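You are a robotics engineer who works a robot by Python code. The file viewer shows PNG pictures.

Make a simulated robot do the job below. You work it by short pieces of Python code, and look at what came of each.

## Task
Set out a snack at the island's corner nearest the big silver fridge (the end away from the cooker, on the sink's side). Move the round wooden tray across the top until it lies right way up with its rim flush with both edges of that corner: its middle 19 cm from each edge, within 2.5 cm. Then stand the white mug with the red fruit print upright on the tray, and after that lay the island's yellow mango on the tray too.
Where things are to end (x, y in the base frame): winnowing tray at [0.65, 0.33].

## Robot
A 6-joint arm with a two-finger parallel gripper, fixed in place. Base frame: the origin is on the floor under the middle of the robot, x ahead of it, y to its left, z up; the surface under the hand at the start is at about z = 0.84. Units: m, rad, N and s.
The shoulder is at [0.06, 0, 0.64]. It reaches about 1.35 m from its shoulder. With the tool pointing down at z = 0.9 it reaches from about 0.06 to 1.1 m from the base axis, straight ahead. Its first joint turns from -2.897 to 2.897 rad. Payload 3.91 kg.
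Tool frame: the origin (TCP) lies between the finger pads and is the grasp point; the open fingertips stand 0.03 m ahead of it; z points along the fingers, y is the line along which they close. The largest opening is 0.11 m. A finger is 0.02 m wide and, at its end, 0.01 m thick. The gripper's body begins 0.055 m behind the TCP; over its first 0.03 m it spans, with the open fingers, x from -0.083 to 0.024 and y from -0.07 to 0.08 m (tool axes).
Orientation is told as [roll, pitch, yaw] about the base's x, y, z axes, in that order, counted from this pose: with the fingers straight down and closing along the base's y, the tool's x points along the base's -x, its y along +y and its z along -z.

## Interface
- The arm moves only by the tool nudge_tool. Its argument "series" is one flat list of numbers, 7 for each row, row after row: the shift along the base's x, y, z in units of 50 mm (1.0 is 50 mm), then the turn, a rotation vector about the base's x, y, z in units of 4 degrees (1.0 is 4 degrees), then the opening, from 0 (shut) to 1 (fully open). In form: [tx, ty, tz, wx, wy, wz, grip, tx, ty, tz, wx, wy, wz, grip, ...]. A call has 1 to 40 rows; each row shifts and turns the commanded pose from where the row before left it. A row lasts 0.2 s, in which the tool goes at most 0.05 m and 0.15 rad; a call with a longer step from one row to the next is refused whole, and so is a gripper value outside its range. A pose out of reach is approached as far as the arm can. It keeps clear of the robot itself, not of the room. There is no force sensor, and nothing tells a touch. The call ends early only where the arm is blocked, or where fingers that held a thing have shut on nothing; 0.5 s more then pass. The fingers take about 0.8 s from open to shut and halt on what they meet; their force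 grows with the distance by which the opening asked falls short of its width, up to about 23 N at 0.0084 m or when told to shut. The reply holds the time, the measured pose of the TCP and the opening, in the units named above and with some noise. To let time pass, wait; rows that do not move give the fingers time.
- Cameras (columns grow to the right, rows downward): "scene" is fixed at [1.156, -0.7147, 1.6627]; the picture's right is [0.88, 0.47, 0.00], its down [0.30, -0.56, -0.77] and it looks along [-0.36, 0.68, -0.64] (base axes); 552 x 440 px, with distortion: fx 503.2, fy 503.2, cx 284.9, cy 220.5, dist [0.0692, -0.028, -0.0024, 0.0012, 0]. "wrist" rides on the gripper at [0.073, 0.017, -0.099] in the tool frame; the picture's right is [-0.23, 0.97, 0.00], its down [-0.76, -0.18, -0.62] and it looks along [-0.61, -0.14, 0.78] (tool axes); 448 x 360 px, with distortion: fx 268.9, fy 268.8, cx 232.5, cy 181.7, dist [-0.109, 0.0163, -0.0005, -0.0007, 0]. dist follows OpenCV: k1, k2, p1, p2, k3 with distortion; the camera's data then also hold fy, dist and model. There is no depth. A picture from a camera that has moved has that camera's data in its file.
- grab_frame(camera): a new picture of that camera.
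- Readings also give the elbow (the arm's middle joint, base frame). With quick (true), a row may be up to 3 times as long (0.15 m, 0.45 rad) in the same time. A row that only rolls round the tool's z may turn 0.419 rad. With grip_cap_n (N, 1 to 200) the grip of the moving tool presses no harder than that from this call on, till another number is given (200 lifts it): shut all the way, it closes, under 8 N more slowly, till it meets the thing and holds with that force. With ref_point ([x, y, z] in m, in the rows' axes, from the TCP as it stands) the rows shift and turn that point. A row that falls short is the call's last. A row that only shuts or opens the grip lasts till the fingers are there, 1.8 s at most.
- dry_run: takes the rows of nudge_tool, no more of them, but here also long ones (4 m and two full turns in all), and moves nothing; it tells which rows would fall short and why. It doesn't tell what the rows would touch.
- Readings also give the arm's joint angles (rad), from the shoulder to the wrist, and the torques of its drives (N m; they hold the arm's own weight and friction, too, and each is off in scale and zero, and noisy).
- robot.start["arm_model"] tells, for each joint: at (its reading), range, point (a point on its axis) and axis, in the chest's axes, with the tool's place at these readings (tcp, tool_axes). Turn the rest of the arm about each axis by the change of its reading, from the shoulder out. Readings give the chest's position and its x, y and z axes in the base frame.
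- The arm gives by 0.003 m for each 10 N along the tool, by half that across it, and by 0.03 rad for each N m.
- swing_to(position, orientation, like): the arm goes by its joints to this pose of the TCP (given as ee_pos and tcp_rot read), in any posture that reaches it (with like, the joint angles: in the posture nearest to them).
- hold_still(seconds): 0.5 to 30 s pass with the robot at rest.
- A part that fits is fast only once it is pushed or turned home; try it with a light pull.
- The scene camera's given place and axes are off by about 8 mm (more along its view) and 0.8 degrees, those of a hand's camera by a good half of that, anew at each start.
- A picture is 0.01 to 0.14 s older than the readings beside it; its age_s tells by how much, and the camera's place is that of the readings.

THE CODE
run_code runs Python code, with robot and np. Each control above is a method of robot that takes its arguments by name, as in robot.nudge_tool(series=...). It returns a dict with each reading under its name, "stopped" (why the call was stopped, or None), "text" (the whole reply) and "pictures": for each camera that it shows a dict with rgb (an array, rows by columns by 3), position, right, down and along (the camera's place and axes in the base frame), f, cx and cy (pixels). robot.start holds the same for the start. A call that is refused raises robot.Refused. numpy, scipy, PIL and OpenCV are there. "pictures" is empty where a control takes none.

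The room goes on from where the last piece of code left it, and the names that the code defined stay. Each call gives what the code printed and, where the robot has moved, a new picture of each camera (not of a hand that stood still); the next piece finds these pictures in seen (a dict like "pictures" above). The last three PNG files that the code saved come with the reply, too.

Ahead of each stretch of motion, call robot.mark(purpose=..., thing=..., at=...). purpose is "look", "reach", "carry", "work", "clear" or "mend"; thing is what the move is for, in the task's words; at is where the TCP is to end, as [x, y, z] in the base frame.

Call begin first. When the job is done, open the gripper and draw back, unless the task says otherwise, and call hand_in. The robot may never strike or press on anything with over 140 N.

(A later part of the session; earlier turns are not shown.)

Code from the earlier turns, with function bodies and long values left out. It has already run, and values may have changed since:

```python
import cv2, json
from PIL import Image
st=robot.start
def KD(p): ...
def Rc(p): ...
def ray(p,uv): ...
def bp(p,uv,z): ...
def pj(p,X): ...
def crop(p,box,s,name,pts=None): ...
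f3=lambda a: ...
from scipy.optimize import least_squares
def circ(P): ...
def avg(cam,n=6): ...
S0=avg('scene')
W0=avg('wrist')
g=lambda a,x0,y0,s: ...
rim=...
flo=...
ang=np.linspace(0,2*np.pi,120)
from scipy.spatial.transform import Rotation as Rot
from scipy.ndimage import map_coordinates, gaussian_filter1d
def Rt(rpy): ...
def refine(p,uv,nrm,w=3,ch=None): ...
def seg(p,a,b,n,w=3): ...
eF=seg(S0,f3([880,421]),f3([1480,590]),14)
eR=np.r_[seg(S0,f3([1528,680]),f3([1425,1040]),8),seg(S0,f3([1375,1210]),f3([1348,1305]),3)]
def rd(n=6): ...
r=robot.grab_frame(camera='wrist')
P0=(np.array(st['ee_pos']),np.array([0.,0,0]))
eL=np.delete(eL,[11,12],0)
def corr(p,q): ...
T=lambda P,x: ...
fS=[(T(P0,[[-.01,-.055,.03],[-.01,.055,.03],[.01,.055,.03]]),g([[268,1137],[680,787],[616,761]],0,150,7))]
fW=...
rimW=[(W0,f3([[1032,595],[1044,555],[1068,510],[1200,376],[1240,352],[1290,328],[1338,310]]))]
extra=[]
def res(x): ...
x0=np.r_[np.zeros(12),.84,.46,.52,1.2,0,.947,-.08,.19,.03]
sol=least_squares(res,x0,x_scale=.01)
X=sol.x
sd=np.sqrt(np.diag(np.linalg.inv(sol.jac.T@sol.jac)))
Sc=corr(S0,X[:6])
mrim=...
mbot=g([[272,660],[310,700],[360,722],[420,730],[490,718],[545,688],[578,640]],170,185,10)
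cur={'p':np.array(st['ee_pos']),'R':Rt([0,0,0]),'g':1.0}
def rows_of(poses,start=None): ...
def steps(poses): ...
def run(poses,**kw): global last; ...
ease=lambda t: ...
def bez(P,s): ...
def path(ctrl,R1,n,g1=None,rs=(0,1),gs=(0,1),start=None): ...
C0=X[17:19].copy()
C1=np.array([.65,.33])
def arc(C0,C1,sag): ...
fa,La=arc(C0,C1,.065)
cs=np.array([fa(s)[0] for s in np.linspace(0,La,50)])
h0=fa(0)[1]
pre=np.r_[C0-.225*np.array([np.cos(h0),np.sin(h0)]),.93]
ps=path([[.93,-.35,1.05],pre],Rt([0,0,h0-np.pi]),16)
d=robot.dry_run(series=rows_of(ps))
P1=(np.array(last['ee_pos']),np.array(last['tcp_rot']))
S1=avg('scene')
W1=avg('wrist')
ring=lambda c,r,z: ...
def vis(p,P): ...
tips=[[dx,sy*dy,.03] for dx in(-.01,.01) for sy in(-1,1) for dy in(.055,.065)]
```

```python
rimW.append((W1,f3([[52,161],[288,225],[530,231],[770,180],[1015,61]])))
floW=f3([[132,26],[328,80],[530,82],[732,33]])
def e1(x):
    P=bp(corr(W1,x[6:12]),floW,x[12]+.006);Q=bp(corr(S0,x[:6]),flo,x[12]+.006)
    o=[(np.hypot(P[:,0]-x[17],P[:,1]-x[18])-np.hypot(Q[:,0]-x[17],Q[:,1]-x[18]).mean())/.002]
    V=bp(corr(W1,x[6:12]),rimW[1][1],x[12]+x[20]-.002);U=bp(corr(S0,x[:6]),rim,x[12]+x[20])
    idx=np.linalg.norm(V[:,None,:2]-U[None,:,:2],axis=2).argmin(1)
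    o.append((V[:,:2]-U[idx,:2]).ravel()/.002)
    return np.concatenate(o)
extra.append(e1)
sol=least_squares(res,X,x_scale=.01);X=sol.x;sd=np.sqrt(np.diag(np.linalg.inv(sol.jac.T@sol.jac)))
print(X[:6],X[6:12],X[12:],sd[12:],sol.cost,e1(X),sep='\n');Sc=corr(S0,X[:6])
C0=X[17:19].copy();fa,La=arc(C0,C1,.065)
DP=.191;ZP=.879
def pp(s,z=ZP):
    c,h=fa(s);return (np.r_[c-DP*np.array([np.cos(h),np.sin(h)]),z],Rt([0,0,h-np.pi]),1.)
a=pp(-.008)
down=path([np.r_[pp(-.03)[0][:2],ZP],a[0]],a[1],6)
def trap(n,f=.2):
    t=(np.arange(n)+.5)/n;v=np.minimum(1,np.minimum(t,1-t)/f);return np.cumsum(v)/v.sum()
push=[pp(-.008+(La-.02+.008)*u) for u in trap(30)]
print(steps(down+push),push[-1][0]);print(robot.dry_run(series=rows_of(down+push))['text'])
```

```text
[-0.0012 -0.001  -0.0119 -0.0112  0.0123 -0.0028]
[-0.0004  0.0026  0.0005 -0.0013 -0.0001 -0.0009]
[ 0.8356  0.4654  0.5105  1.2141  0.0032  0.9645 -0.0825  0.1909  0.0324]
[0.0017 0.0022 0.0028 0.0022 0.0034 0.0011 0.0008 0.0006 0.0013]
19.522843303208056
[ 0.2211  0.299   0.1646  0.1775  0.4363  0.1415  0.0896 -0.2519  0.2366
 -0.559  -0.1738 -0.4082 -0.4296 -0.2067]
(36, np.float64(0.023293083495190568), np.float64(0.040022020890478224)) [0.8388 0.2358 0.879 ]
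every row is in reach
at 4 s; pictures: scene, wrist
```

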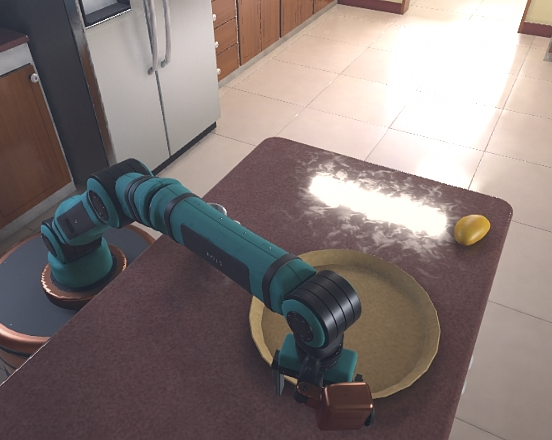

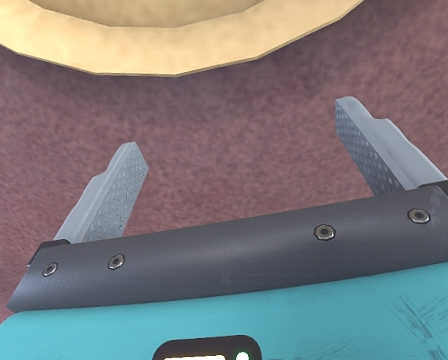

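```python
C1=np.array([.653,.326]);fa,La=arc(C0,C1,.065)
a=pp(-.008);down=path([np.r_[pp(-.03)[0][:2],ZP],a[0]],a[1],5)
push=[pp(-.008+(.15+.008)*u) for u in trap(11,.3)]
robot.mark(purpose='work',thing='round wooden tray',at=[float(v) for v in push[-1][0]])
run(down+push)
P2=(np.array(last['ee_pos']),np.array(last['tcp_rot']))
S2=avg('scene');W2=avg('wrist');c=fa(.15)[0]
crop(W2,(0,0,448,360),2,'b.png',vis(corr(W2,X[6:12]),np.r_[ring(c,X[19],X[12]+X[20]),ring(c,.167,X[12]+.006)]))
crop(S2,(150,120,552,440),3,'a.png',vis(Sc,ring(c,X[19],X[12]+X[20])))
```

```text
time_s: 8.0
ee_pos: [1.0024, -0.1104, 0.881]
tcp_rot: [-0.005, -0.005, -1.141]
gripper_width: 0.1099
joint angles: [0.115, 0.646, 0.0, 0.998, -0.005, 1.494, 1.026]
joint torques: [-0.64, -61.56, 2.09, -15.87, 0.01, 0.03, 0.08]
elbow: [0.4518, -0.0449, 1.0879]
joints allow a turn about the tool's z of: [1.92, -4.014]
chest position: [0.0636, -0.0002, 0.639]
chest axes: [[1.0, 0.0, -0.0059], [0.0, 1.0, 0.0006], [0.0059, -0.0006, 1.0]] 
stopped None err [0.0011 0.0023 0.002 ]
at 8 s; pictures: scene, wrist, b.png, a.png
```

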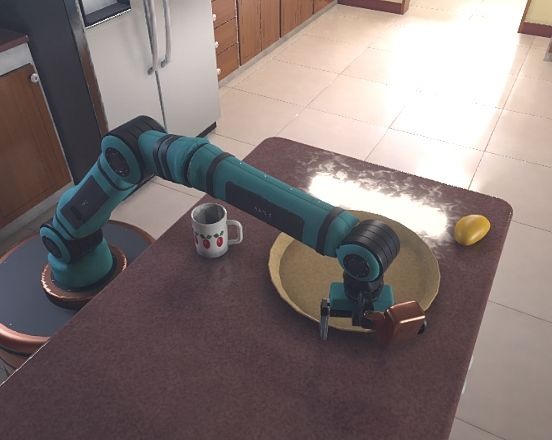

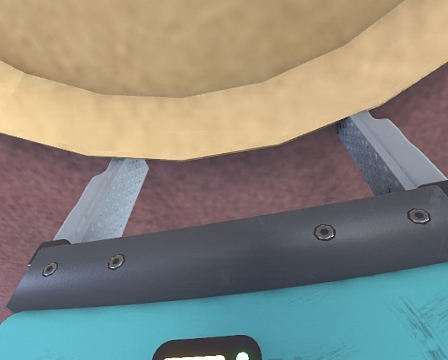

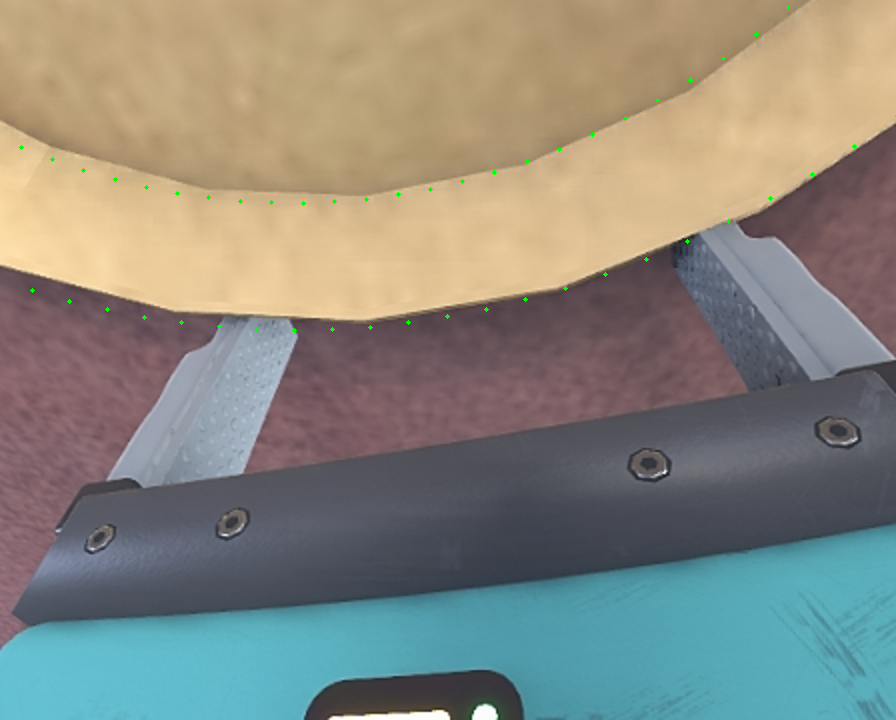

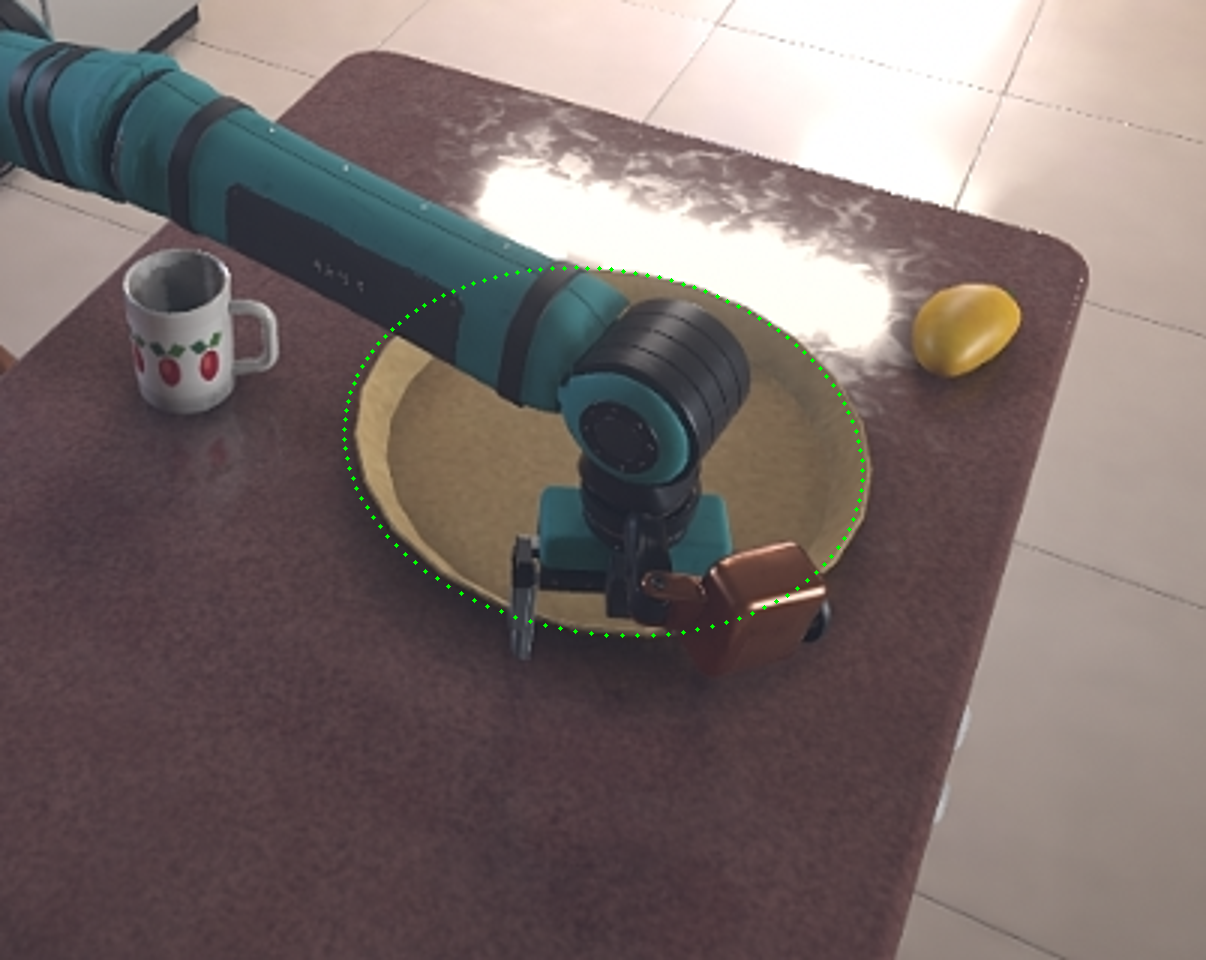

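```python
V=bp(corr(W2,X[6:12]),g([[2,266],[172,312],[368,321],[562,289],[756,214],[894,122]],0,0,2),X[12]+X[20]-.002)
print((V-P2[0])@Rt(P2[1]))
def fit_tray(p,c,mask=None):
    pc=corr(p,X[:6]);z=X[12]+X[20];c=np.array(c,float)
    for w in(5,2.5):
        uv=pj(pc,ring(c,.190,z));n=pj(pc,ring(c,.2,z))-uv
        e=refine(p,uv,n,w,ch=[0,1,-1]);P=bp(pc,e,z)
        r=least_squares(lambda q:np.hypot(P[:,0]-q[0],P[:,1]-q[1])-.190,c,loss='cauchy',f_scale=.001);c=r.x
    return c,(np.abs(r.fun)<.003).mean()
c2,q=fit_tray(S2,c);print(c2,q,'in commanded tool frame',(np.r_[c2,ZP]-cur['p'])@cur['R'])
```

```text
[[ 0.0398 -0.1163  0.0153]
 [ 0.0154 -0.0776  0.0153]
 [ 0.0006 -0.0273  0.0151]
 [-0.0011  0.0229  0.0148]
 [ 0.0094  0.07    0.0145]
 [ 0.0257  0.0999  0.0143]]
[0.9277 0.0644] 0.9 in commanded tool frame [0.1916 0.0076 0.    ]
at 8 s; pictures: none, as the robot has not moved
```

```python
push=[]
for u in trap(24,.25):
    p,R,_=pp(.15+(La-.002-.15)*u,.878); push.append((p-R[:,1]*.007*u,R,1.))
print(steps(push))
robot.mark(purpose='work',thing='round wooden tray',at=[float(v) for v in push[-1][0]])
run(push)
P3=(np.array(last['ee_pos']),np.array(last['tcp_rot']))
S3=avg('scene');W3=avg('wrist');c3,q=fit_tray(S3,C1);print(c3,q,(np.r_[c3,ZP]-cur['p'])@cur['R'])
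crop(W3,(0,0,448,360),2,'b.png',vis(corr(W3,X[6:12]),np.r_[ring(c3,X[19],X[12]+X[20]),ring(c3,.167,X[12]+.006)]))
crop(S3,(170,90,420,280),5,'a.png',vis(Sc,ring(c3,X[19],X[12]+X[20])))
```

```text
(24, np.float64(0.02240968122939672), np.float64(0.03944397060542537))
time_s: 13.3
ee_pos: [0.8259, 0.2438, 0.8824]
tcp_rot: [-0.007, 0.0, -0.431]
gripper_width: 0.1099
joint angles: [-0.309, 0.368, 0.0, 1.443, -0.005, 1.328, 0.742]
joint torques: [-0.42, -45.69, 1.88, -16.18, -0.07, -0.07, 0.05]
elbow: [0.3035, 0.0784, 1.1752]
joints allow a turn about the tool's z of: [2.269, -3.665]
chest position: [0.0634, 0.0011, 0.6397]
chest axes: [[1.0, 0.0, -0.0046], [-0.0001, 1.0, -0.0011], [0.0046, 0.0011, 1.0]] 
stopped None err [0.0001 0.0041 0.0044]
[0.6586 0.3335] 0.725 [ 0.191   0.0162 -0.001 ]
at 13 s; pictures: scene, wrist, b.png, a.png
```

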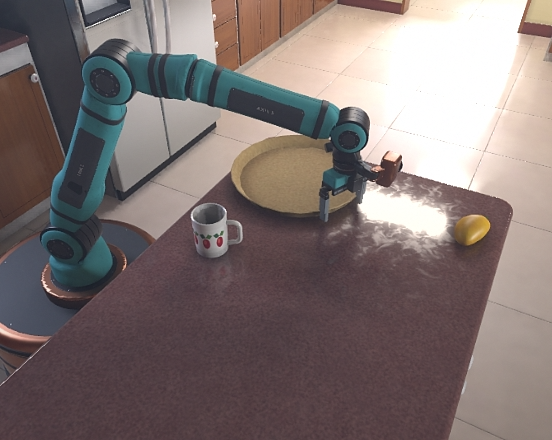

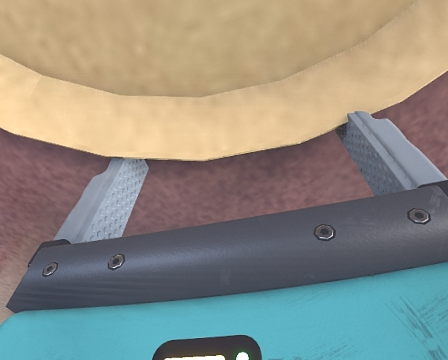

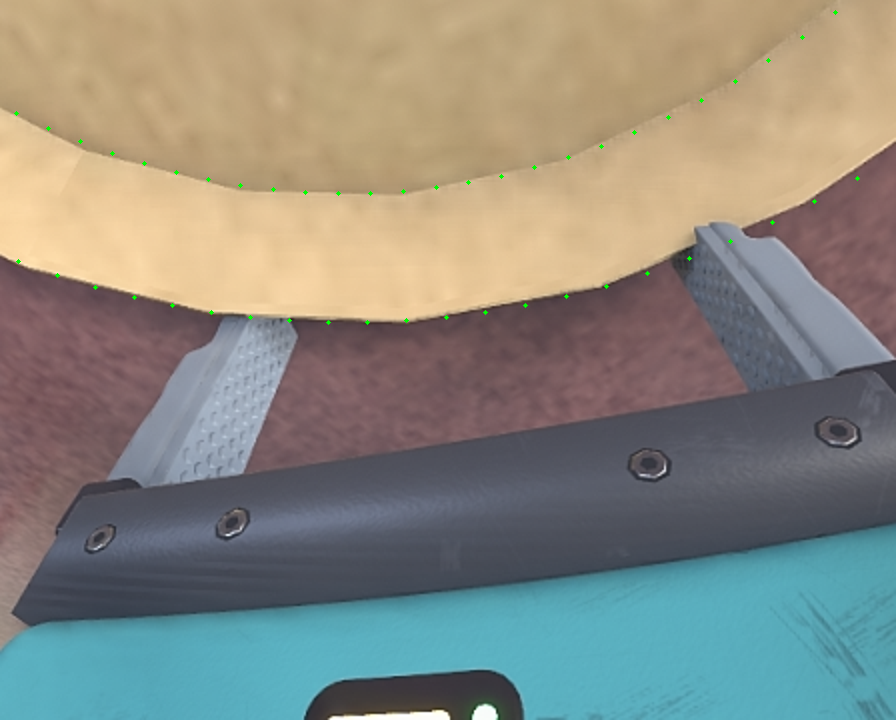

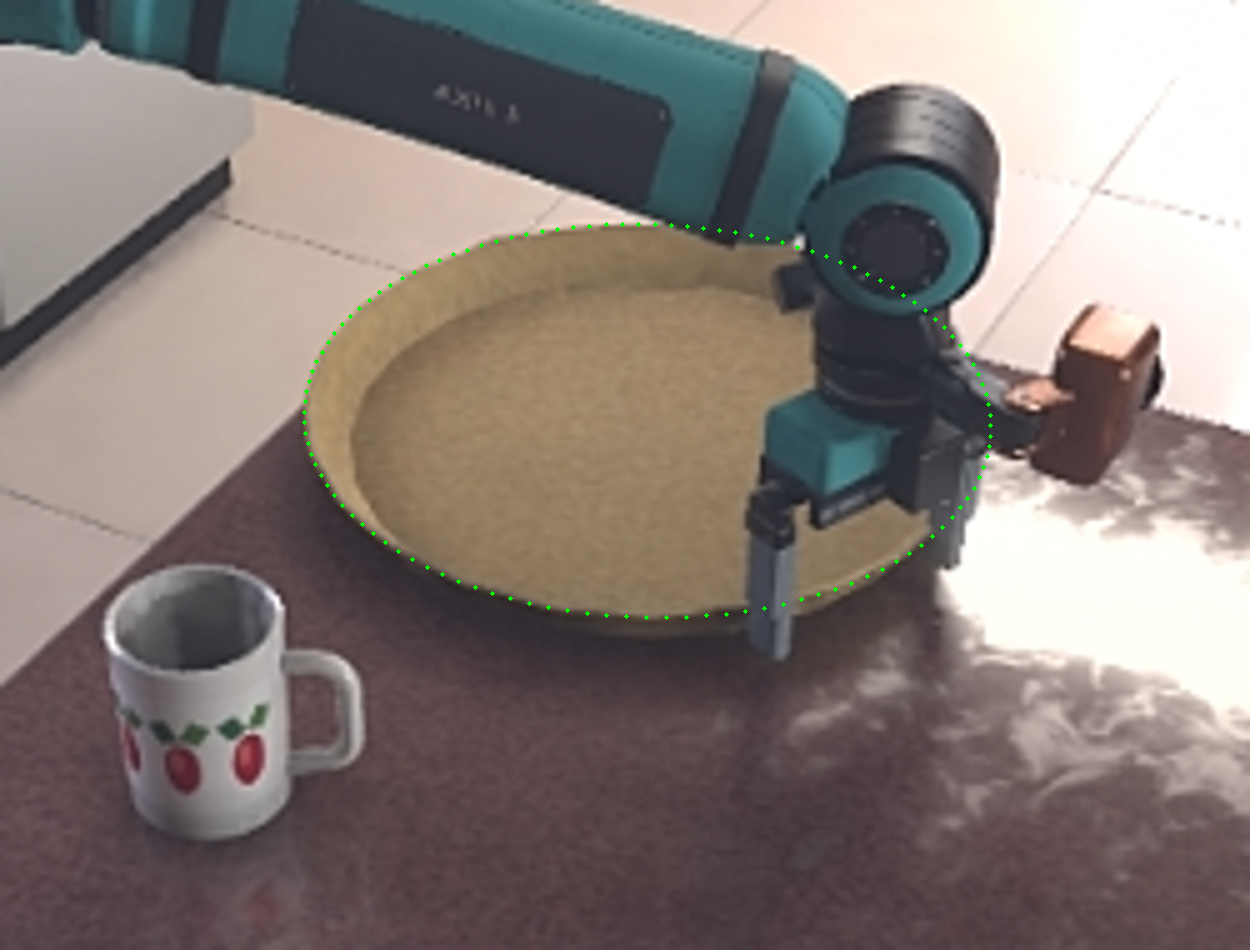

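```python
def sync():
    cur['p']=np.array(last['ee_pos']);cur['R']=Rt(last['tcp_rot'])
sync()
print('bot',circ(bp(Sc,mbot,X[12]+.003)))
for z in(.94,.945):print(z,circ(bp(Sc,mrim,z)))
M=circ(bp(Sc,mrim,.942))[0][:2];hd=bp(Sc,g([[722,420]],170,185,10),.91)[0,:2]-M;ha=np.arctan2(hd[1],hd[0]);print(M,np.degrees(ha))
p0=cur['p'];bk=-cur['R'][:,0]
ps=path([p0+bk*.04+[0,0,.015],p0+bk*.02+[0,-.02,.19],np.r_[M+[.03,.03],1.06],np.r_[M,1.005]],Rt([0,0,ha]),17,rs=(.15,.95))
print(steps(ps));print(np.array([q[0] for q in ps]))
robot.mark(purpose='reach',thing='white mug with the red fruit print',at=[float(v) for v in ps[-1][0]])
run(ps);sync()
P4=(np.array(last['ee_pos']),np.array(last['tcp_rot']))
S4=avg('scene');W4=avg('wrist');print(fit_tray(S4,c3))
crop(W4,(0,0,448,360),3,'b.png',vis(corr(W4,X[6:12]),np.r_[ring(M,.04,.942)[::3],ring(M,.038,.838)[::3]]))
```

```text
bot (array([ 0.6019, -0.0176,  0.0377]), np.float64(0.00045624538430431513))
0.94 (array([ 0.5999, -0.0152,  0.0398]), np.float64(0.0007429913673045936))
0.945 (array([ 0.6038, -0.0201,  0.0395]), np.float64(0.0007379099935692584))
[ 0.6015 -0.0172] 21.11196329227479
(17, np.float64(0.03845130963898216), np.float64(0.08807868946364703))
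[[ 0.8293  0.2421  0.8845]
 [ 0.8357  0.2377  0.894 ]
 [ 0.8388  0.2309  0.9116]
 [ 0.836   0.2206  0.9343]
 [ 0.8264  0.2063  0.9587]
 [ 0.8106  0.1877  0.9819]
 [ 0.7898  0.1657  1.0019]
 [ 0.7654  0.1412  1.0175]
 [ 0.7391  0.1155  1.0284]
 [ 0.7122  0.0895  1.0348]
 [ 0.686   0.0644  1.037 ]
 [ 0.6618  0.0411  1.0355]
 [ 0.6404  0.0206  1.0309]
 [ 0.623   0.0039  1.0239]
 [ 0.6105 -0.0083  1.0157]
 [ 0.6035 -0.0151  1.0083]
 [ 0.6015 -0.0172  1.005 ]]
time_s: 18.0
ee_pos: [0.5999, -0.0196, 1.0015]
tcp_rot: [0.003, 0.004, 0.367]
gripper_width: 0.1099
joint angles: [0.038, -0.094, 0.0, 1.796, 0.003, 1.442, -0.407]
joint torques: [0.81, -18.03, 1.79, -16.42, -0.01, 0.0, 0.02]
elbow: [0.0496, 0.0, 1.2365]
joints allow a turn about the tool's z of: [3.316, -2.443]
chest position: [0.0608, -0.0001, 0.6394]
chest axes: [[1.0, 0.0, -0.0026], [0.0, 1.0, 0.0001], [0.0026, -0.0001, 1.0]] 
stopped None err [-0.0016 -0.0024 -0.0035]
(array([0.6586, 0.3328]), np.float64(0.925))
at 18 s; pictures: scene, wrist, b.png
```

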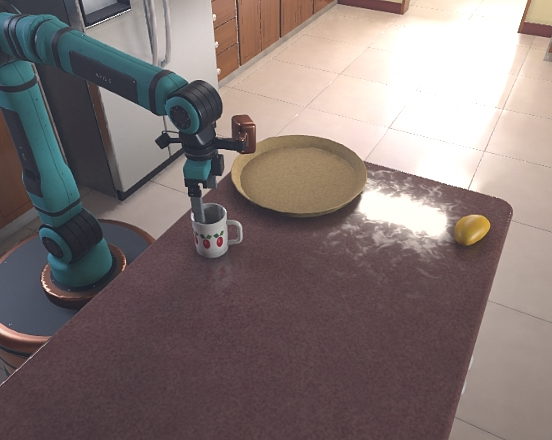

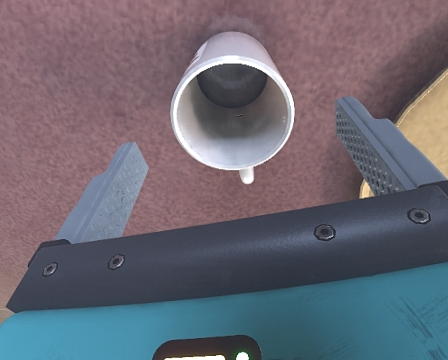

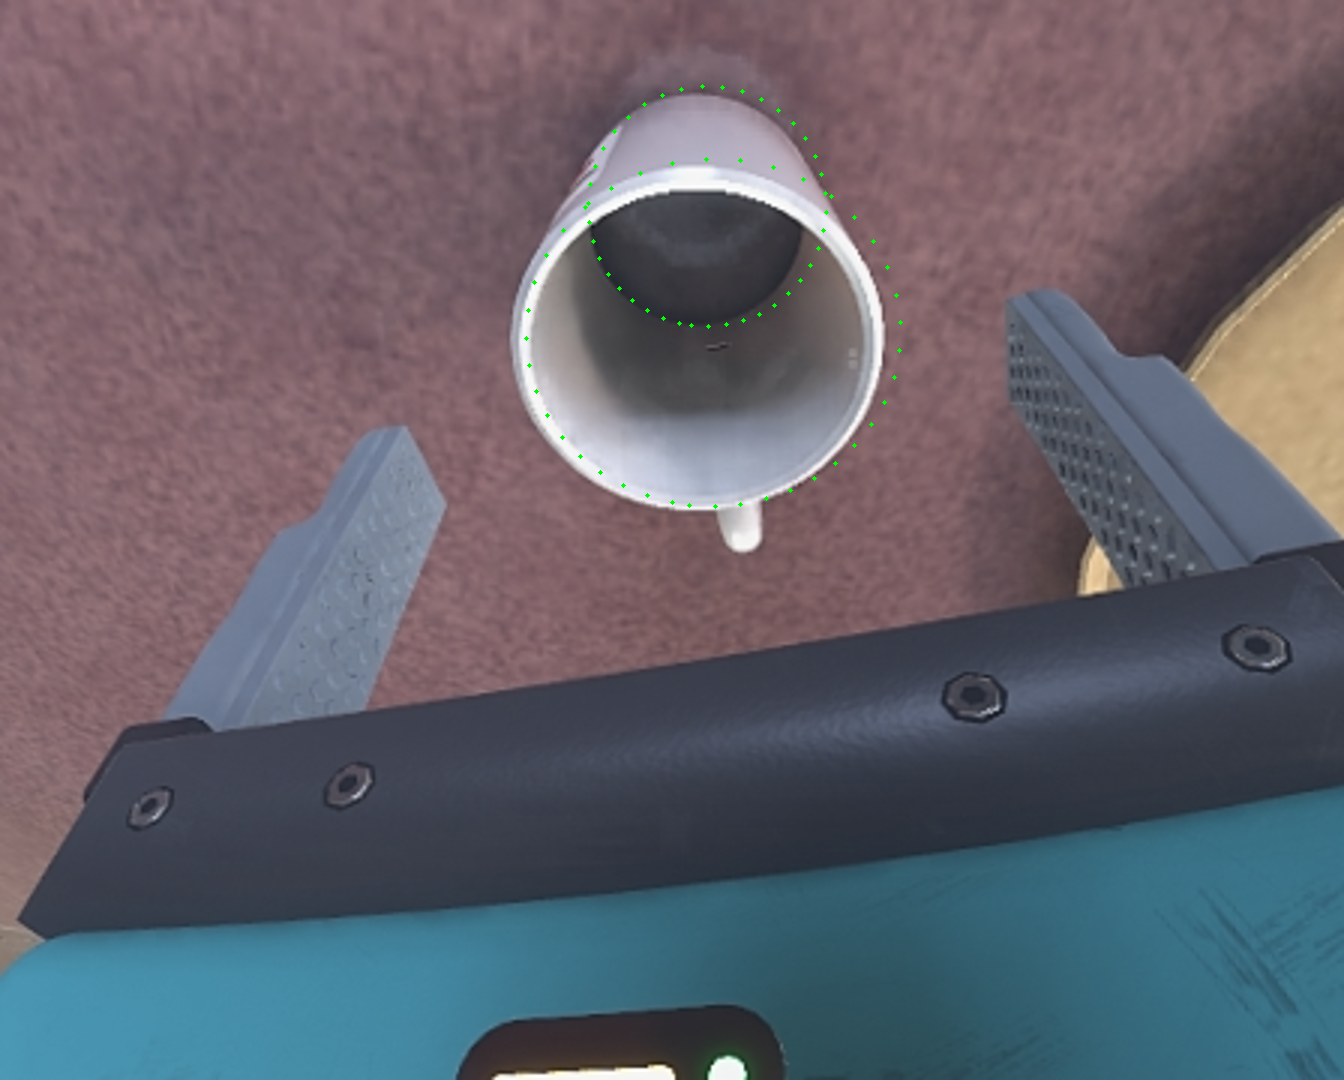

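```python
mw=f3([[511,340],[522,280],[560,222],[620,180],[695,166],[770,180],[835,222],[872,275],[885,335],[868,412],[820,470],[765,500],[695,511],[620,496],[560,455],[522,400]])
for z in(.938,.942,.946):print(z,circ(bp(corr(W4,X[6:12]),mw,z)),circ(bp(Sc,mrim,z)))
M=circ(bp(corr(W4,X[6:12]),mw,.941))[0][:2]
Rm=Rt([0,0,ha]);gp=np.r_[M,.912]
ps=path([np.r_[M,.97],gp],Rm,7)+[(gp,Rm,0.)]
robot.mark(purpose='reach',thing='white mug with the red fruit print',at=[float(v) for v in gp])
run(ps);sync();Pg=cur['p'].copy()
```

```text
0.938 (array([ 0.6053, -0.0199,  0.0412]), np.float64(0.00011861410615283033)) (array([ 0.5984, -0.0133,  0.0399]), np.float64(0.000745023916798728))
0.942 (array([ 0.6034, -0.0202,  0.0402]), np.float64(0.00011571935510587902)) (array([ 0.6015, -0.0172,  0.0397]), np.float64(0.0007409588178104736))
0.946 (array([ 0.6015, -0.0205,  0.0392]), np.float64(0.00011282460405893825)) (array([ 0.6045, -0.021 ,  0.0395]), np.float64(0.000736893718822206))
time_s: 20.9
ee_pos: [0.6045, -0.0183, 0.9153]
tcp_rot: [0.002, -0.004, 0.377]
gripper_width: 0.078
joint angles: [0.037, -0.072, 0.0, 1.934, 0.003, 1.274, -0.414]
joint torques: [0.61, -18.91, 1.87, -15.39, 0.05, 0.37, -0.01]
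elbow: [0.0642, 0.0026, 1.2341]
joints allow a turn about the tool's z of: [3.316, -2.443]
chest position: [0.0609, -0.0002, 0.6394]
chest axes: [[1.0, 0.0, -0.0027], [0.0, 1.0, 0.0001], [0.0027, -0.0001, 1.0]] 
stopped None err [0.0006 0.0018 0.0033]
at 21 s; pictures: scene, wrist
```

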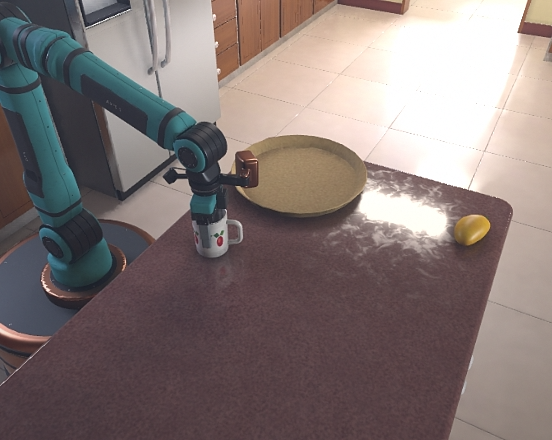

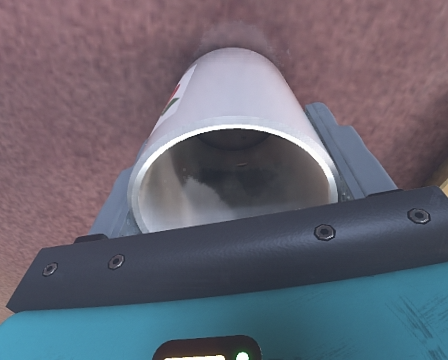

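```python
W5=avg('wrist')
from scipy.ndimage import gaussian_filter
def sweep(A,B,mask,zs):
    a=corr(A,X[6:12]);b=corr(B,X[6:12])
    hp=lambda p,s:(lambda im:gaussian_filter(im,.8*s)-gaussian_filter(im,4*s))(p['rgb'].astype(float).mean(2))
    ia,ib=hp(A,1.4),hp(B,1);v,u=np.nonzero(mask);out=[]
    for z in zs:
        q=pj(b,bp(a,np.c_[u,v],z));best=max((np.corrcoef(ia[v,u],map_coordinates(ib,[q[:,1]+dy,q[:,0]+dx],order=1))[0,1],dx,dy) for dx in np.arange(-3,3.1,.5) for dy in np.arange(-3,3.1,.5));out.append((z,*best))
    return np.array(out)
m=np.zeros((360,448),bool);m[10:150:2,10:130:2]=1;m[10:90:2,320:440:2]=1
print(sweep(W5,W4,m,np.arange(.828,.848,.002)))
MT=np.array([.612,.395]);Rm2=Rt([0,0,np.radians(35)])
p0=cur['p']
ps=path([p0+[0,0,.1],np.r_[(p0[:2]+MT)/2,1.0],np.r_[MT,1.03],np.r_[MT,.935]],Rm2,19,rs=(.1,.9))
print(steps(ps));print(np.array([q[0] for q in ps]))
robot.mark(purpose='carry',thing='white mug with the red fruit print',at=[.612,.395,.921])
run(ps);sync()
S6=avg('scene');W6=avg('wrist');crop(S6,(210,60,400,230),6,'a.png')
```

```text
[[ 0.828   0.6448  0.     -2.    ]
 [ 0.83    0.7302 -0.5    -2.    ]
 [ 0.832   0.8069 -0.5    -1.5   ]
 [ 0.834   0.8926 -1.     -1.5   ]
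 [ 0.836   0.9414 -1.     -1.    ]
 [ 0.838   0.9725 -1.     -1.    ]
 [ 0.84    0.9726 -1.5    -1.    ]
 [ 0.842   0.9472 -1.5    -0.5   ]
 [ 0.844   0.8748 -1.5     0.    ]
 [ 0.846   0.8004 -2.      0.    ]
 [ 0.848   0.7005 -2.5     0.    ]]
(19, np.float64(0.03785503769500653), np.float64(0.023061298219340994))
[[ 0.6045 -0.0182  0.9191]
 [ 0.6045 -0.0164  0.93  ]
 [ 0.6047 -0.0092  0.9456]
 [ 0.605   0.0067  0.9617]
 [ 0.6054  0.0306  0.9749]
 [ 0.6059  0.06    0.9849]
 [ 0.6065  0.0933  0.9923]
 [ 0.6072  0.1291  0.9975]
 [ 0.6079  0.1664  1.0008]
 [ 0.6085  0.2042  1.0024]
 [ 0.6092  0.2416  1.0024]
 [ 0.6099  0.2777  1.0004]
 [ 0.6105  0.3115  0.9963]
 [ 0.611   0.3419  0.9894]
 [ 0.6115  0.3671  0.9789]
 [ 0.6118  0.3847  0.9647]
 [ 0.612   0.3929  0.9496]
 [ 0.612   0.3949  0.9388]
 [ 0.612   0.395   0.935 ]]
time_s: 25.7
ee_pos: [0.6119, 0.393, 0.9329]
tcp_rot: [0.004, 0.005, 0.607]
gripper_width: 0.078
joint angles: [-0.62, 0.145, 0.0, 1.655, 0.002, 1.342, 0.01]
joint torques: [0.89, -34.61, 2.04, -18.0, 0.02, 0.04, 0.06]
elbow: [0.1667, 0.0768, 1.2209]
joints allow a turn about the tool's z of: [2.967, -2.967]
chest position: [0.0619, 0.0012, 0.6388]
chest axes: [[1.0, 0.0, -0.0034], [0.0, 1.0, -0.0017], [0.0034, 0.0017, 1.0]] 
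stopped None err [-0.0001 -0.002  -0.0021]
at 26 s; pictures: scene, wrist, a.png
```

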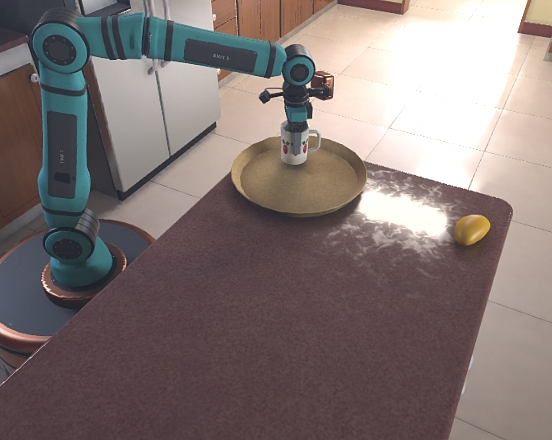

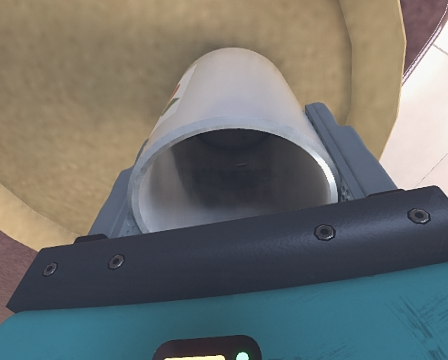

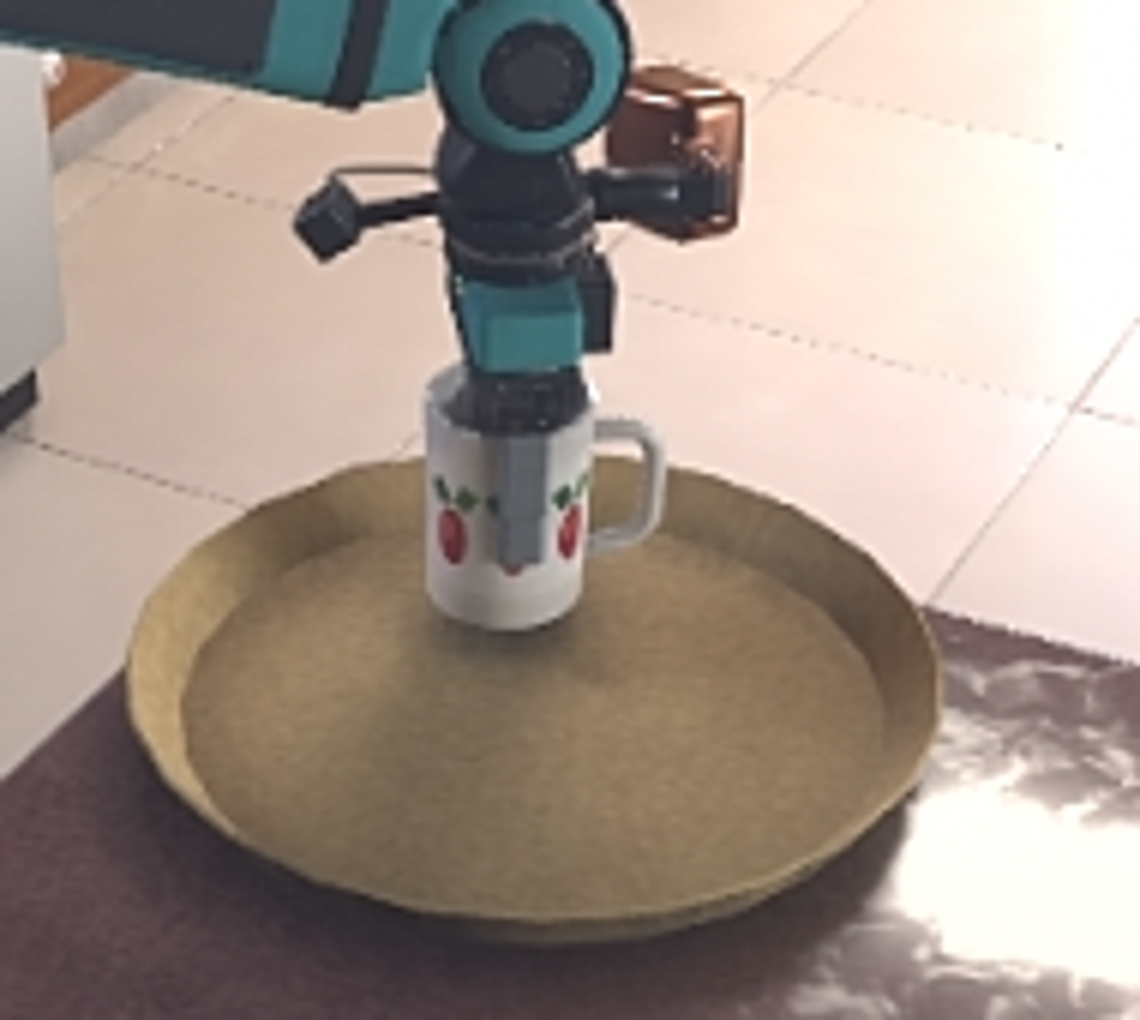

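```python
ps=path([cur['p']+[0,0,-.0145]],cur['R'],4)
run(ps);sync()
W7=avg('wrist')
m=np.zeros((360,448),bool);m[10:170:2,30:130:2]=1;m[10:90:2,300:340:2]=1
Image.fromarray(np.hstack([W5['rgb'],W6['rgb'],W7['rgb']])).save('a.png')
def shift(A,B,box):
    x0,y0,x1,y1=box;f=lambda p:np.float32(p['rgb'][y0:y1,x0:x1].mean(2))
    w=np.eye(2,3,dtype=np.float32);return cv2.findTransformECC(f(A),f(B),w,cv2.MOTION_TRANSLATION)[1][:,2]
print(shift(W5,W6,(190,110,290,150)),shift(W6,W7,(190,110,290,150)))
```

```text
time_s: 26.8
ee_pos: [0.6132, 0.3941, 0.9191]
tcp_rot: [0.004, 0.005, 0.607]
gripper_width: 0.078
joint angles: [-0.62, 0.148, 0.0, 1.676, 0.002, 1.318, 0.01]
joint torques: [0.28, -35.73, 2.01, -17.33, -0.09, -0.05, 0.08]
elbow: [0.1666, 0.0767, 1.2186]
joints allow a turn about the tool's z of: [2.967, -2.967]
chest position: [0.0619, 0.0012, 0.6388]
chest axes: [[1.0, 0.0, -0.0034], [0.0, 1.0, -0.0017], [0.0034, 0.0017, 1.0]] 
stopped None err [0.0013 0.0011 0.0007]
[-0.4666 -0.5837] [0.2089 0.266 ]
at 27 s; pictures: scene, wrist, a.png
```

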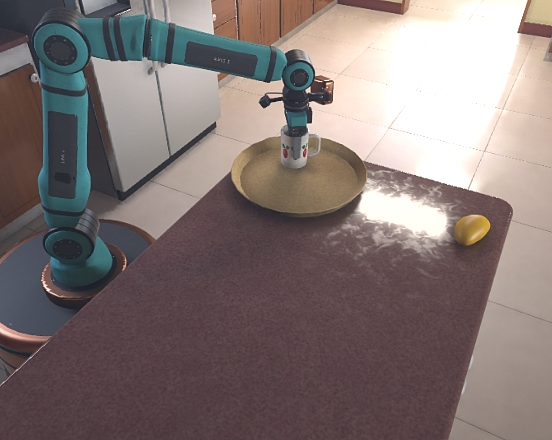

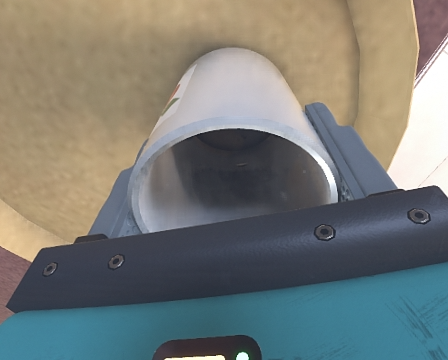

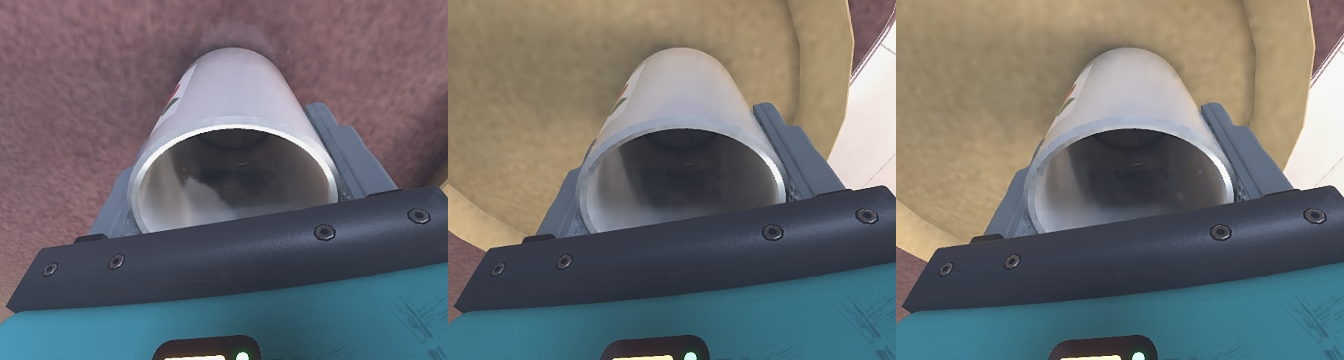

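```python
ZT=.839
ms=g([[192,380],[200,325],[225,270],[270,228],[330,203],[400,195],[460,200],[510,232],[545,272],[554,310],[540,350],[500,402],[450,445],[390,485],[325,508],[275,497],[230,468],[202,425]],435,195,10)
def ell_res(q,p,uv):
    c=q[:3];ax=q[3:6];R=Rot.from_euler('z',q[6]).as_matrix()
    o=((p['position']-c)@R)/ax;d=(ray(p,uv)@R)/ax;d/=np.linalg.norm(d,axis=1)[:,None]
    return (np.linalg.norm(np.cross(d,o),axis=1)-1)*ax.mean()
for cz in(.024,.027,.03,.033,.036):
    r=least_squares(lambda q:ell_res(np.r_[q[0],q[1],X[12]+cz,q[2],q[3],cz,q[4]],Sc,ms),[1.137,.3,.055,.038,1.])
    print(cz,r.x[:4],np.degrees(r.x[4]),r.fun.std())
am=st['arm_model']
def fk(q):
    pts=np.array(am['point']);axs=np.array(am['axis']);tcp=np.array(am['tcp']);A=np.array(am['tool_axes'])
    for i in range(7):
        if not axs[i].any():continue
        R=Rot.from_rotvec(axs[i]*(q[i]-am['at'][i])).as_matrix();o=pts[i].copy()
        pts[i+1:]=(pts[i+1:]-o)@R.T+o;axs[i+1:]=axs[i+1:]@R.T;tcp=(tcp-o)@R.T+o;A=A@R.T
    Cx=np.array(st['chest axes']);cp=np.array(st['chest position'])
    return pts@Cx+cp,tcp@Cx+cp,(A@Cx).T
def ik(p,R,q0):
    def f(v):
        _,t,A=fk(np.insert(v,2,0));return np.r_[t-p,.3*Rot.from_matrix(A@R.T).as_rotvec()]
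    r=least_squares(f,np.delete(q0,2));return np.insert(r.x,2,0),np.abs(r.fun).max()
print(fk(last['joint angles'])[:2])
def edge_clear(q):
    P=fk(q)[0];s=np.linspace(0,1,100)[:,None];L=P[1]+(P[3]-P[1])*s
    return np.hypot(L[:,0]-.462,L[:,2]-.839).min()
print('earlier',edge_clear([0.309,0.754,0,0.712,0.003,1.672,1.101]),edge_clear(ik(*pp(-.03)[:2],[0.309,0.754,0,0.712,0.003,1.672,1.101])[0]))
def Rg(yaw,tilt,az):
    az=np.radians(az);return Rot.from_rotvec(np.radians(tilt)*np.array([np.sin(az),-np.cos(az),0])).as_matrix()@Rt([0,0,np.radians(yaw)])
for yaw,tilt,az in[(60,35,60),(60,45,60),(60,35,40),(60,45,40),(60,35,16),(60,45,16),(50,45,50),(50,40,40),(50,45,40)]:
    R=Rg(yaw,tilt,az);q,e=ik(np.array([1.137,.305,.875]),R,[-.3,.8,0,.7,0,1.,0]);print(yaw,tilt,az,q.round(2),round(e,4),round(edge_clear(q),3),'yz',R[2,1].round(2),'cam z',(R@[.073,.017,-.099])[2].round(3))
```

```text
0.024 [1.1355 0.317  0.0594 0.0352] 76.0336225578969 0.0015012653412059616
0.027 [1.1356 0.3129 0.0572 0.0347] 74.23084139680294 0.0015074290946951684
0.03 [1.1357 0.3088 0.0546 0.0342] 71.69350666414117 0.001508704355042628
0.033 [1.1358 0.3046 0.0518 0.0334] 68.01687402856068 0.0015041122916072444
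0.036 [1.1359 0.3004 0.0488 0.0322] 62.56147277302487 0.0014921515427052364
(array([[0.0597, 0.0016, 0.4901],
       [0.0598, 0.0016, 0.6401],
       [0.0811, 0.0168, 0.816 ],
       [0.1681, 0.0789, 1.2197],
       [0.3156, 0.1841, 1.2205],
       [0.6089, 0.3933, 1.1272],
       [0.6087, 0.3934, 1.0572]]), array([0.6085, 0.3935, 0.9222]))
earlier 0.13438831320726943 0.135098858994883
60 35 60 [-0.2   0.9   0.    0.62  0.48  1.22 -0.93] 0.0 0.063 yz 0.0 cam z 0.039
60 45 60 [-0.18  0.84  0.    0.79  0.67  1.06 -1.07] 0.0 0.091 yz 0.0 cam z 0.018
60 35 40 [-0.23  0.82  0.    0.78  0.31  1.01 -0.91] 0.0 0.101 yz -0.2 cam z 0.038
60 45 40 [-0.21  0.76  0.    0.94  0.48  0.79 -1.06] 0.0 0.128 yz -0.24 cam z 0.017
60 35 16 [-0.27  0.79  0.    0.84  0.    0.91 -0.77] 0.0 0.118 yz -0.4 cam z 0.044
60 45 16 [-0.27  0.72  0.    1.    0.01  0.64 -0.78] 0.0 0.146 yz -0.49 cam z 0.025
50 45 50 [-0.19  0.79  0.    0.87  0.6   0.91 -0.91] 0.0 0.113 yz -0.0 cam z 0.018
50 40 40 [-0.22  0.78  0.    0.86  0.39  0.89 -0.8 ] 0.0 0.116 yz -0.11 cam z 0.028
50 45 40 [-0.21  0.76  0.    0.94  0.48  0.79 -0.89] 0.0 0.128 yz -0.12 cam z 0.017
at 27 s; pictures: none, as the robot has not moved
```

```python
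p0=cur['p']+[0,0,-.001];Rn=cur['R']
rel=[(p0,Rn,0.),(p0,Rn,1.)]
Rgm=Rg(62,40,47);G=np.array([1.137,.307,.87]);pre=G-Rgm[:,2]*.135
go=path([p0+[0,0,.12],p0+[0,0,.17],p0+[.02,0,.17],pre-Rgm[:,2]*.12+[-.05,.03,0],pre],Rgm,22,rs=(.25,.95),start={'p':p0,'R':Rn,'g':1.})
print(steps(rel+go));print(np.array([q[0] for q in go]))
q=last['joint angles'];cl=[]
for p,R,_ in go:q,e=ik(p,R,q);cl.append(edge_clear(q))
print(np.round(cl,3))
print(robot.dry_run(series=rows_of(rel+go))['text'])
S7=avg('scene');P=fk(last['joint angles'])[0];L=P[1]+(P[3]-P[1])*np.linspace(0,1,21)[:,None];n=np.array([np.cos(.62),np.sin(.62),-.23]);n/=np.linalg.norm(n)
crop(S7,(0,0,200,300),4,'a.png',pj(Sc,np.r_[L,L+n*.06]))
```

```text
(24, np.float64(0.04262365210722212), np.float64(0.08190805193661552))
[[0.6132 0.3941 0.9219]
 [0.6132 0.3941 0.9327]
 [0.6133 0.3941 0.9499]
 [0.6136 0.394  0.9727]
 [0.6152 0.3935 1.0005]
 [0.6222 0.3907 1.0314]
 [0.6448 0.3813 1.0563]
 [0.6787 0.3668 1.0665]
 [0.7158 0.351  1.0689]
 [0.7544 0.3347 1.0674]
 [0.7937 0.3186 1.0636]
 [0.833  0.3031 1.058 ]
 [0.8717 0.2885 1.051 ]
 [0.9091 0.2752 1.0429]
 [0.9445 0.2637 1.0338]
 [0.9774 0.2543 1.0239]
 [1.0068 0.2473 1.0133]
 [1.0319 0.243  1.0024]
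 [1.0521 0.2413 0.9918]
 [1.0665 0.2417 0.9824]
 [1.075  0.2429 0.9758]
 [1.0778 0.2435 0.9734]]
[0.357 0.357 0.358 0.359 0.359 0.357 0.35  0.343 0.336 0.327 0.317 0.305
 0.291 0.276 0.26  0.243 0.226 0.211 0.197 0.184 0.176 0.174]
every row is in reach
at 27 s; pictures: scene, wrist, a.png
```

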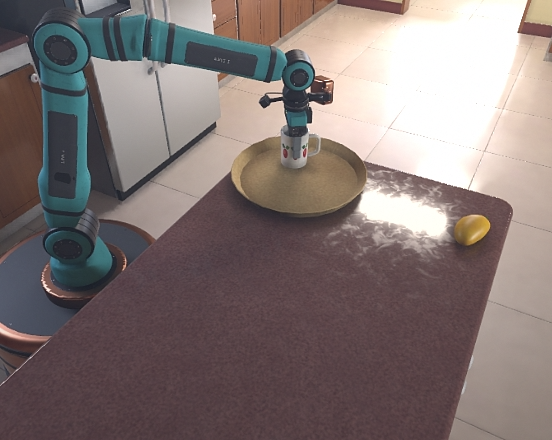

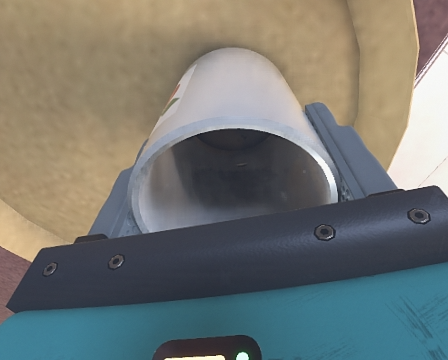

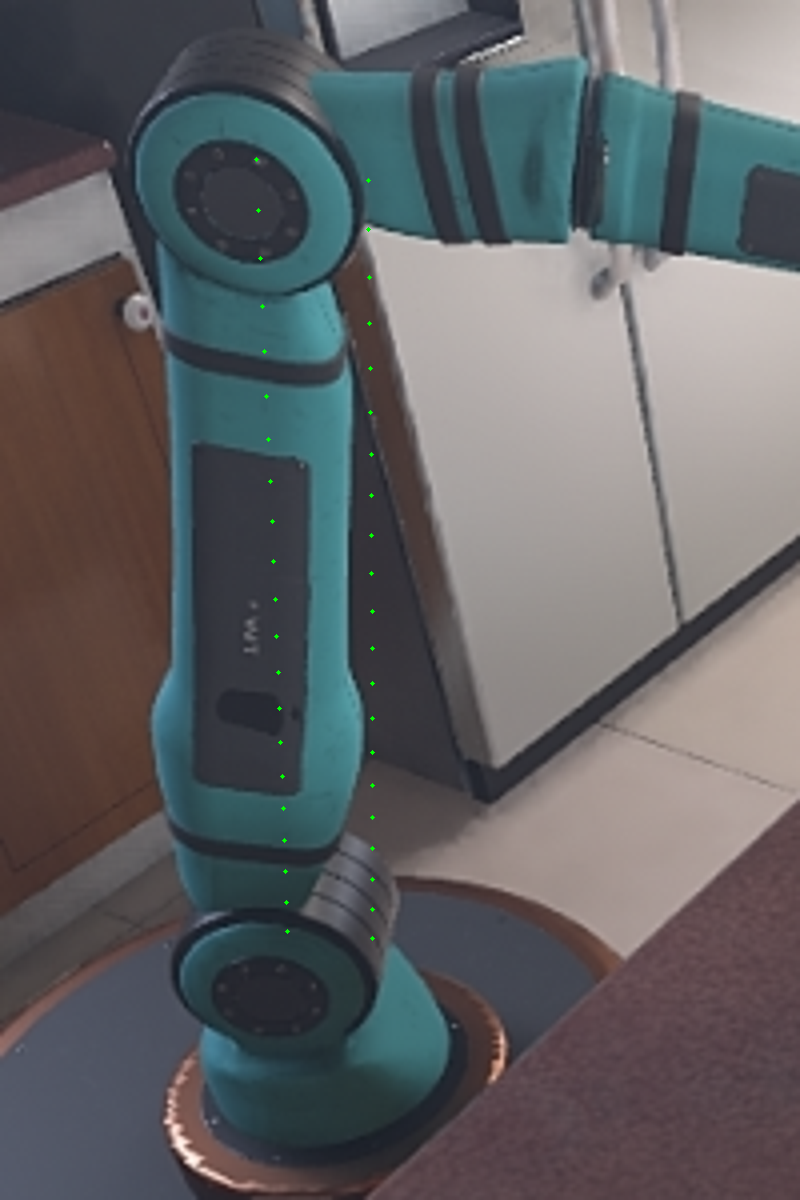

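```python
robot.mark(purpose='clear',thing='white mug with the red fruit print',at=[float(v) for v in p0])
run(rel)
assert last['gripper_width']>.105
robot.mark(purpose='reach',thing='yellow mango',at=[float(v) for v in pre])
run(go);sync()
P8=(np.array(last['ee_pos']),np.array(last['tcp_rot']))
S8=avg('scene');W8=avg('wrist');print(fit_tray(S8,c3))
crop(W8,(0,0,448,360),3,'b.png');crop(S8,(200,60,552,290),4,'a.png',vis(Sc,T(P8,tips)))
```

```text
time_s: 27.4
ee_pos: [0.6119, 0.3939, 0.9178]
tcp_rot: [0.002, 0.006, 0.607]
gripper_width: 0.1102
joint angles: [-0.62, 0.15, 0.0, 1.677, 0.002, 1.316, 0.01]
joint torques: [0.66, -33.95, 2.06, -16.13, -0.04, 0.04, 0.06]
elbow: [0.1671, 0.0809, 1.2213]
joints allow a turn about the tool's z of: [2.967, -2.967]
chest position: [0.0618, 0.0012, 0.6388]
chest axes: [[1.0, 0.0, -0.0032], [0.0, 1.0, -0.0016], [0.0032, 0.0016, 1.0]] 
stopped None err [-0.0013 -0.0002 -0.0003]
time_s: 32.4
ee_pos: [1.0763, 0.2436, 0.9727]
tcp_rot: [-0.218, -0.672, 1.158]
gripper_width: 0.1102
joint angles: [-0.159, 0.623, 0.0, 0.956, 0.478, 1.023, -1.065]
joint torques: [0.22, -61.39, 1.79, -17.2, 0.59, -0.5, 0.11]
elbow: [0.4383, 0.0611, 1.0961]
joints allow a turn about the tool's z of: [4.014, -1.92]
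chest position: [0.064, 0.0012, 0.6389]
chest axes: [[1.0, 0.0, -0.0058], [0.0, 1.0, -0.0008], [0.0058, 0.0008, 1.0]] 
stopped None err [-0.0015  0.0001 -0.0007]
(array([0.6586, 0.3331]), np.float64(0.7166666666666667))
at 32 s; pictures: scene, wrist, b.png, a.png
```

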